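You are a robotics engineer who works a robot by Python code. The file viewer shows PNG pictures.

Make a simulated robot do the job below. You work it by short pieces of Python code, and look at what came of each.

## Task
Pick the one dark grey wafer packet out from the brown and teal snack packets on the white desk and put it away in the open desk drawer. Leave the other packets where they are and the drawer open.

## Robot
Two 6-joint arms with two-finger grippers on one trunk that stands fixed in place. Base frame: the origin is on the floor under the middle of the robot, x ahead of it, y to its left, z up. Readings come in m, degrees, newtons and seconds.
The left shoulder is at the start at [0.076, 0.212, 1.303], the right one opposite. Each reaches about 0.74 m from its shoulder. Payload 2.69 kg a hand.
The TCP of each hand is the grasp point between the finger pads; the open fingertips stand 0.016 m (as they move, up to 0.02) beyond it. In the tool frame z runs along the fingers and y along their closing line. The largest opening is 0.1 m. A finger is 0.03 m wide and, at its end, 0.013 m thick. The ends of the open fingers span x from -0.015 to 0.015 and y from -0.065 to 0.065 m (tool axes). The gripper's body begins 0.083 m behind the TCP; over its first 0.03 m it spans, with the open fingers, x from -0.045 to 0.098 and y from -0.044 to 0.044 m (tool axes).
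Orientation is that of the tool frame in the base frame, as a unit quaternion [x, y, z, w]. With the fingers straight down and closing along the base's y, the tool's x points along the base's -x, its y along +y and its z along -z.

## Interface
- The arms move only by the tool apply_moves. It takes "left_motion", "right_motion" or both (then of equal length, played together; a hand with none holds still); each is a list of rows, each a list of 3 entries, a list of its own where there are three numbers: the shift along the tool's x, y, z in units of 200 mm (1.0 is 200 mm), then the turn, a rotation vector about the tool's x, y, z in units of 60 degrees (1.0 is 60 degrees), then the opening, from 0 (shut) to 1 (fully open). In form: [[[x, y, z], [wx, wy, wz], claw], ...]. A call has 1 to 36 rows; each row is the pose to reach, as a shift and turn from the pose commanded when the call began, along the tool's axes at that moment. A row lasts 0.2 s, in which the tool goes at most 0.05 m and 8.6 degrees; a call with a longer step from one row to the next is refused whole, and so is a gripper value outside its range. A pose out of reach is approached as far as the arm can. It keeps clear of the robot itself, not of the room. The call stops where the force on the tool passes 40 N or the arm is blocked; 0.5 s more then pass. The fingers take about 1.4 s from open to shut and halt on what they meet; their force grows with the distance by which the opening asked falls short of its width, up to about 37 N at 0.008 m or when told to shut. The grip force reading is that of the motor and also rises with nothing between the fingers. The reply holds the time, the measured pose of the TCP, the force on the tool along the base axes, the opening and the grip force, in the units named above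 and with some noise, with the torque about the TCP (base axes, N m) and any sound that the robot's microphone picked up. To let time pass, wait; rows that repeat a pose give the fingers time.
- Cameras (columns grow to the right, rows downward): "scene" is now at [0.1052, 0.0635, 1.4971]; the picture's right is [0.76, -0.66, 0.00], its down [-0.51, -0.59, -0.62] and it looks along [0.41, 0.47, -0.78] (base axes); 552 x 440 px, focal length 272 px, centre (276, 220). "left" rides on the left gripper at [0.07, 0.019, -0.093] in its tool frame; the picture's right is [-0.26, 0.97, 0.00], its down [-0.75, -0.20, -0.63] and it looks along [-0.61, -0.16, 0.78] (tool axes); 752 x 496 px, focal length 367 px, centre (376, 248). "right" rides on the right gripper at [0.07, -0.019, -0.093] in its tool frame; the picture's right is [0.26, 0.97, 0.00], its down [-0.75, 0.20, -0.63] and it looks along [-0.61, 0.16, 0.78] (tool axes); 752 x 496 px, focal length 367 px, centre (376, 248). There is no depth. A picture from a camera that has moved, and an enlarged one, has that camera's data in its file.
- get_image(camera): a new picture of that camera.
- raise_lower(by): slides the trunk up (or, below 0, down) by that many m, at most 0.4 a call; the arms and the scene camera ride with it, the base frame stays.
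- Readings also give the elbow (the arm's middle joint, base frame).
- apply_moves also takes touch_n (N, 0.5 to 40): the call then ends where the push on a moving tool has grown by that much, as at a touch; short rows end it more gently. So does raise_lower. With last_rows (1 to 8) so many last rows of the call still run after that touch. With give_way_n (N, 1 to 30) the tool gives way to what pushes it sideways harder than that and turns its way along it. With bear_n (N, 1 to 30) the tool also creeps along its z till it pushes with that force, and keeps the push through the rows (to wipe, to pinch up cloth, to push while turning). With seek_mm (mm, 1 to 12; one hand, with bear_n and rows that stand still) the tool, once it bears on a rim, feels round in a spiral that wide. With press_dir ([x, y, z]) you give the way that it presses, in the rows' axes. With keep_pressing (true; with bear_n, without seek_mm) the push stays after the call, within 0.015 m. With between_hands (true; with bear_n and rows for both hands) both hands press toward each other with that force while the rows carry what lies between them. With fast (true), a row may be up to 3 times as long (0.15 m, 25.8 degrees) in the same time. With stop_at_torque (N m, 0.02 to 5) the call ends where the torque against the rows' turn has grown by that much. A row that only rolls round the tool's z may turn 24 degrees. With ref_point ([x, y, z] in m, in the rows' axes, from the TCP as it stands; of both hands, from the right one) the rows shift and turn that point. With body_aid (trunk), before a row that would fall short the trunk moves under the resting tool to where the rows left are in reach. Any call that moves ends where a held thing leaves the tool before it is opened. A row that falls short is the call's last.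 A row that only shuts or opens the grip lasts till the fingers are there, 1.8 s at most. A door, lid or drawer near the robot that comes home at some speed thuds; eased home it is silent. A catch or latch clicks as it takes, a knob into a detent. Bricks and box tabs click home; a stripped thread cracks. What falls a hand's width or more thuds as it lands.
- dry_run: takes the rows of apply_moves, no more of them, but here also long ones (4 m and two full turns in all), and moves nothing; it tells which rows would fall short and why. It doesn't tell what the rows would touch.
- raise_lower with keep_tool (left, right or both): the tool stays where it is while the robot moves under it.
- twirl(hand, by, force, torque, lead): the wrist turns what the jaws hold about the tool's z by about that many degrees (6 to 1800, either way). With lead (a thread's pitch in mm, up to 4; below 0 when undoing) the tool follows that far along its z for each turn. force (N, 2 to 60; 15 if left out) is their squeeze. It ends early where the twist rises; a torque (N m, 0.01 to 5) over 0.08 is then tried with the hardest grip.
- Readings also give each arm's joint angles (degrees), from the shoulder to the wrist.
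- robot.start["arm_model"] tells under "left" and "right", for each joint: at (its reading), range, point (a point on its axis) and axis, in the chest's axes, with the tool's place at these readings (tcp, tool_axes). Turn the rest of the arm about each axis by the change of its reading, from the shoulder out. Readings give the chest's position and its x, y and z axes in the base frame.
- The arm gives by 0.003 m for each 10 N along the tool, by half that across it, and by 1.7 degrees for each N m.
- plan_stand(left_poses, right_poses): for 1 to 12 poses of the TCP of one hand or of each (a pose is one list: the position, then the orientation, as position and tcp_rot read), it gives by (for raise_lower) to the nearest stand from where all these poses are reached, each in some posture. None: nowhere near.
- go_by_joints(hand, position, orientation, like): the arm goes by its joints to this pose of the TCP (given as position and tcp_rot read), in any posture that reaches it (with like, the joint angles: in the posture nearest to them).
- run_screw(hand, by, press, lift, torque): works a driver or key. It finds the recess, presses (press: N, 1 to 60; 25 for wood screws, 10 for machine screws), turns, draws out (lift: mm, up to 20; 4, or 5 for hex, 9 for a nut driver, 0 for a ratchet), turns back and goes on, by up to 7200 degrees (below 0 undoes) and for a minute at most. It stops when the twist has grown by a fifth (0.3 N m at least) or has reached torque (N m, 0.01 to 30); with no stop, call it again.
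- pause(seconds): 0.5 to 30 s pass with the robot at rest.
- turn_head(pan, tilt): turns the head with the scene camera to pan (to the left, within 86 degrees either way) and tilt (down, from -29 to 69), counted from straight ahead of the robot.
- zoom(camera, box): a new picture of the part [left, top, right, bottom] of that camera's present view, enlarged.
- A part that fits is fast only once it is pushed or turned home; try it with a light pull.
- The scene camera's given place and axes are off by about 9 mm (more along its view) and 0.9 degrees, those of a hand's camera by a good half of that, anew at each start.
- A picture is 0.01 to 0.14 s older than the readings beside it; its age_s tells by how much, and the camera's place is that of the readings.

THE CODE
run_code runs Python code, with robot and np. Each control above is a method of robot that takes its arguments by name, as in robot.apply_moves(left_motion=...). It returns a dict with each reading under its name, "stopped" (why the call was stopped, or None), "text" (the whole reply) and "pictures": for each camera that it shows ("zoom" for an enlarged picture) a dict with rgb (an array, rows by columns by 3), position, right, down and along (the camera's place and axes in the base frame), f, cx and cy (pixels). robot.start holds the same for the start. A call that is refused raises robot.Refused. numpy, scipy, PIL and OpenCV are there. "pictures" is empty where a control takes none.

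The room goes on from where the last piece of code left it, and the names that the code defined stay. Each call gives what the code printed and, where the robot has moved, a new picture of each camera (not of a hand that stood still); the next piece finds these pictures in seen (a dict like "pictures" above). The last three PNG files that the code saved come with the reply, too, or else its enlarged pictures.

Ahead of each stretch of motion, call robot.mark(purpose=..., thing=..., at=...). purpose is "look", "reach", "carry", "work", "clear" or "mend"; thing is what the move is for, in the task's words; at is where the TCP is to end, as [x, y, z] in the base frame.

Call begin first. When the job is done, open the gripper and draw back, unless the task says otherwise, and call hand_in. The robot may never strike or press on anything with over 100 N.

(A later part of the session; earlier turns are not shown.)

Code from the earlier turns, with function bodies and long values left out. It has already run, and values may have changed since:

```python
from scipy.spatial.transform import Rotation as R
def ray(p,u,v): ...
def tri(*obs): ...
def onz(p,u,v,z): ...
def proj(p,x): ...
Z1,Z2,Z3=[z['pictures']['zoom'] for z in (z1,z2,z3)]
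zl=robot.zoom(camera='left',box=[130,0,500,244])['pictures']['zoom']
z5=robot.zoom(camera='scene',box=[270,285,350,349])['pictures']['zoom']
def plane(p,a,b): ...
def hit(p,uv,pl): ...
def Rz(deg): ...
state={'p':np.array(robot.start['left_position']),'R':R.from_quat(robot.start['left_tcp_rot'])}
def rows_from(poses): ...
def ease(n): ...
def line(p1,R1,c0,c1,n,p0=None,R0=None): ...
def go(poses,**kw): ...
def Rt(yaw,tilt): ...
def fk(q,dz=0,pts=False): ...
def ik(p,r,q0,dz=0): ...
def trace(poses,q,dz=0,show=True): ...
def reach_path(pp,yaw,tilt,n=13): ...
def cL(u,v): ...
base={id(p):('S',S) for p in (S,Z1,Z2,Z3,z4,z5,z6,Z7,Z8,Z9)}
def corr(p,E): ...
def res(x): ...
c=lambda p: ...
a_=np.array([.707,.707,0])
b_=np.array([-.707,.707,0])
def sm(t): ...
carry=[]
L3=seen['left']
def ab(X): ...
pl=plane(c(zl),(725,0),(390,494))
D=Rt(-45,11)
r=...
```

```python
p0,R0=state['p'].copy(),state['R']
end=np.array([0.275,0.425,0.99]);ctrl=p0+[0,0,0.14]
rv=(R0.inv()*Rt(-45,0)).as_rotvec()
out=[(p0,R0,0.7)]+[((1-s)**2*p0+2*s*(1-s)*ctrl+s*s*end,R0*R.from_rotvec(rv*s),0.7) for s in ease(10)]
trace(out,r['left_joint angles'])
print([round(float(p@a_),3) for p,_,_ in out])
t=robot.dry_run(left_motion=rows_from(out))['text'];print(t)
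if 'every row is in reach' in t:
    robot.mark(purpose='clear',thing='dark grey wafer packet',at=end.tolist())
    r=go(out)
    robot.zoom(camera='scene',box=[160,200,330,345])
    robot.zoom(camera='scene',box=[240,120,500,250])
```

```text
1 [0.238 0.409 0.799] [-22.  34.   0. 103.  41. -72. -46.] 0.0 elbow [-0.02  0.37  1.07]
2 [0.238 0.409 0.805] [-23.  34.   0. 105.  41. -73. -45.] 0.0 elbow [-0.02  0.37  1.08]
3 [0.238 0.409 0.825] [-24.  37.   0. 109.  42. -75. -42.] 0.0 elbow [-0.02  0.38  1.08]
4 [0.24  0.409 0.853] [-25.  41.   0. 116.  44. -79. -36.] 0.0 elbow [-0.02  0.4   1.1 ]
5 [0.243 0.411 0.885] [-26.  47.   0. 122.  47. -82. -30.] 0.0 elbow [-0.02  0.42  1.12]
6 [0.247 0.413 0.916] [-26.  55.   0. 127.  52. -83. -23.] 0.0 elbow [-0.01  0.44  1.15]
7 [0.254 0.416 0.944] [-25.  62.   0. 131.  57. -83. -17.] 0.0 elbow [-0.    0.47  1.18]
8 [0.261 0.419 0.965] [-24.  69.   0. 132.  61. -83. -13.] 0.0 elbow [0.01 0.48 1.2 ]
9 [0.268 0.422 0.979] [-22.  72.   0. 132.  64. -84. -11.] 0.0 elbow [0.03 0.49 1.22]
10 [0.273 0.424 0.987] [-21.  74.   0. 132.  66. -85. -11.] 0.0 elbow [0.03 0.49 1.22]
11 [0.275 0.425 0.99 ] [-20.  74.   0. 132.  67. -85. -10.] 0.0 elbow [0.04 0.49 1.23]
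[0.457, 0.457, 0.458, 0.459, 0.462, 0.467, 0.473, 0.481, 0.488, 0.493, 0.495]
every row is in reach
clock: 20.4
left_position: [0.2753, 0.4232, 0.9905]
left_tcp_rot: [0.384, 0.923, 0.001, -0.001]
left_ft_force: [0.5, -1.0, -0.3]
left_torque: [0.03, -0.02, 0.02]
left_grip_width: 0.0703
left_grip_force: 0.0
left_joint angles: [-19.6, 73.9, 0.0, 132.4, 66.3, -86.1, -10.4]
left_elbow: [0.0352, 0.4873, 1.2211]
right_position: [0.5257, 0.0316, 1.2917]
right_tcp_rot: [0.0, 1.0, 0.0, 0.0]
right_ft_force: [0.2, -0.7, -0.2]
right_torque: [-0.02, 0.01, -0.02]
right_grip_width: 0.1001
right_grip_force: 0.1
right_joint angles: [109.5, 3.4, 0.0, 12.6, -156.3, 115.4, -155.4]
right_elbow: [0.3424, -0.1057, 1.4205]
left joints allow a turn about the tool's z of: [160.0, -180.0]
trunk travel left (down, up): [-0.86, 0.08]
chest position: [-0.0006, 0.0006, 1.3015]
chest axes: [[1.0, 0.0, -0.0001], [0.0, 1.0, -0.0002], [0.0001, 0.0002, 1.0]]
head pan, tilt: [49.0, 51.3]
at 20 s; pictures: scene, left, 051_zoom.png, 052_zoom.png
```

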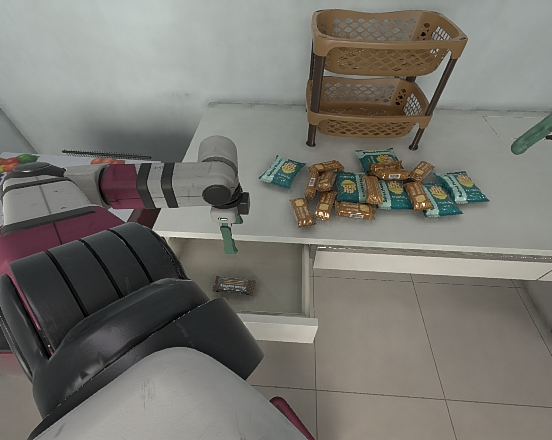

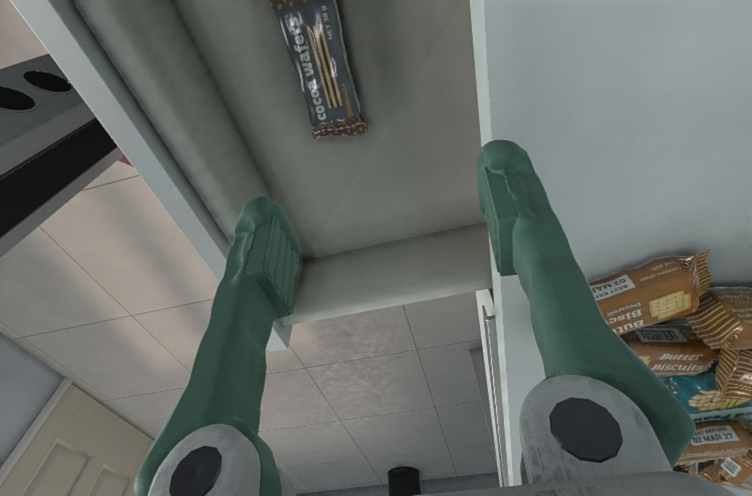

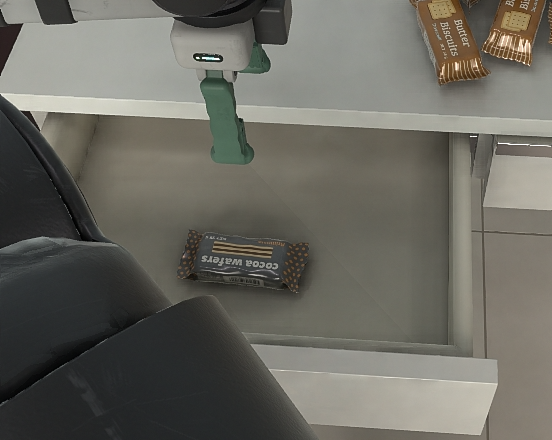

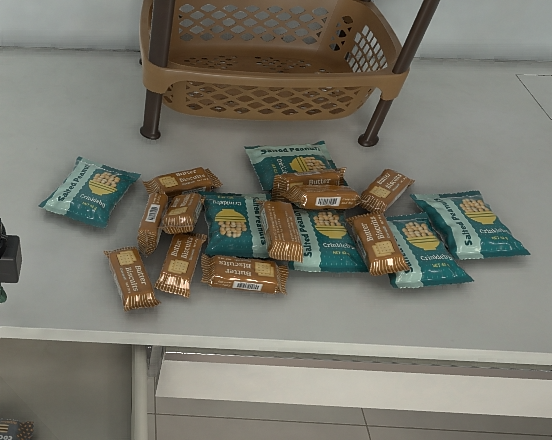

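Request:
hand_in()

```text
Handed in.
```

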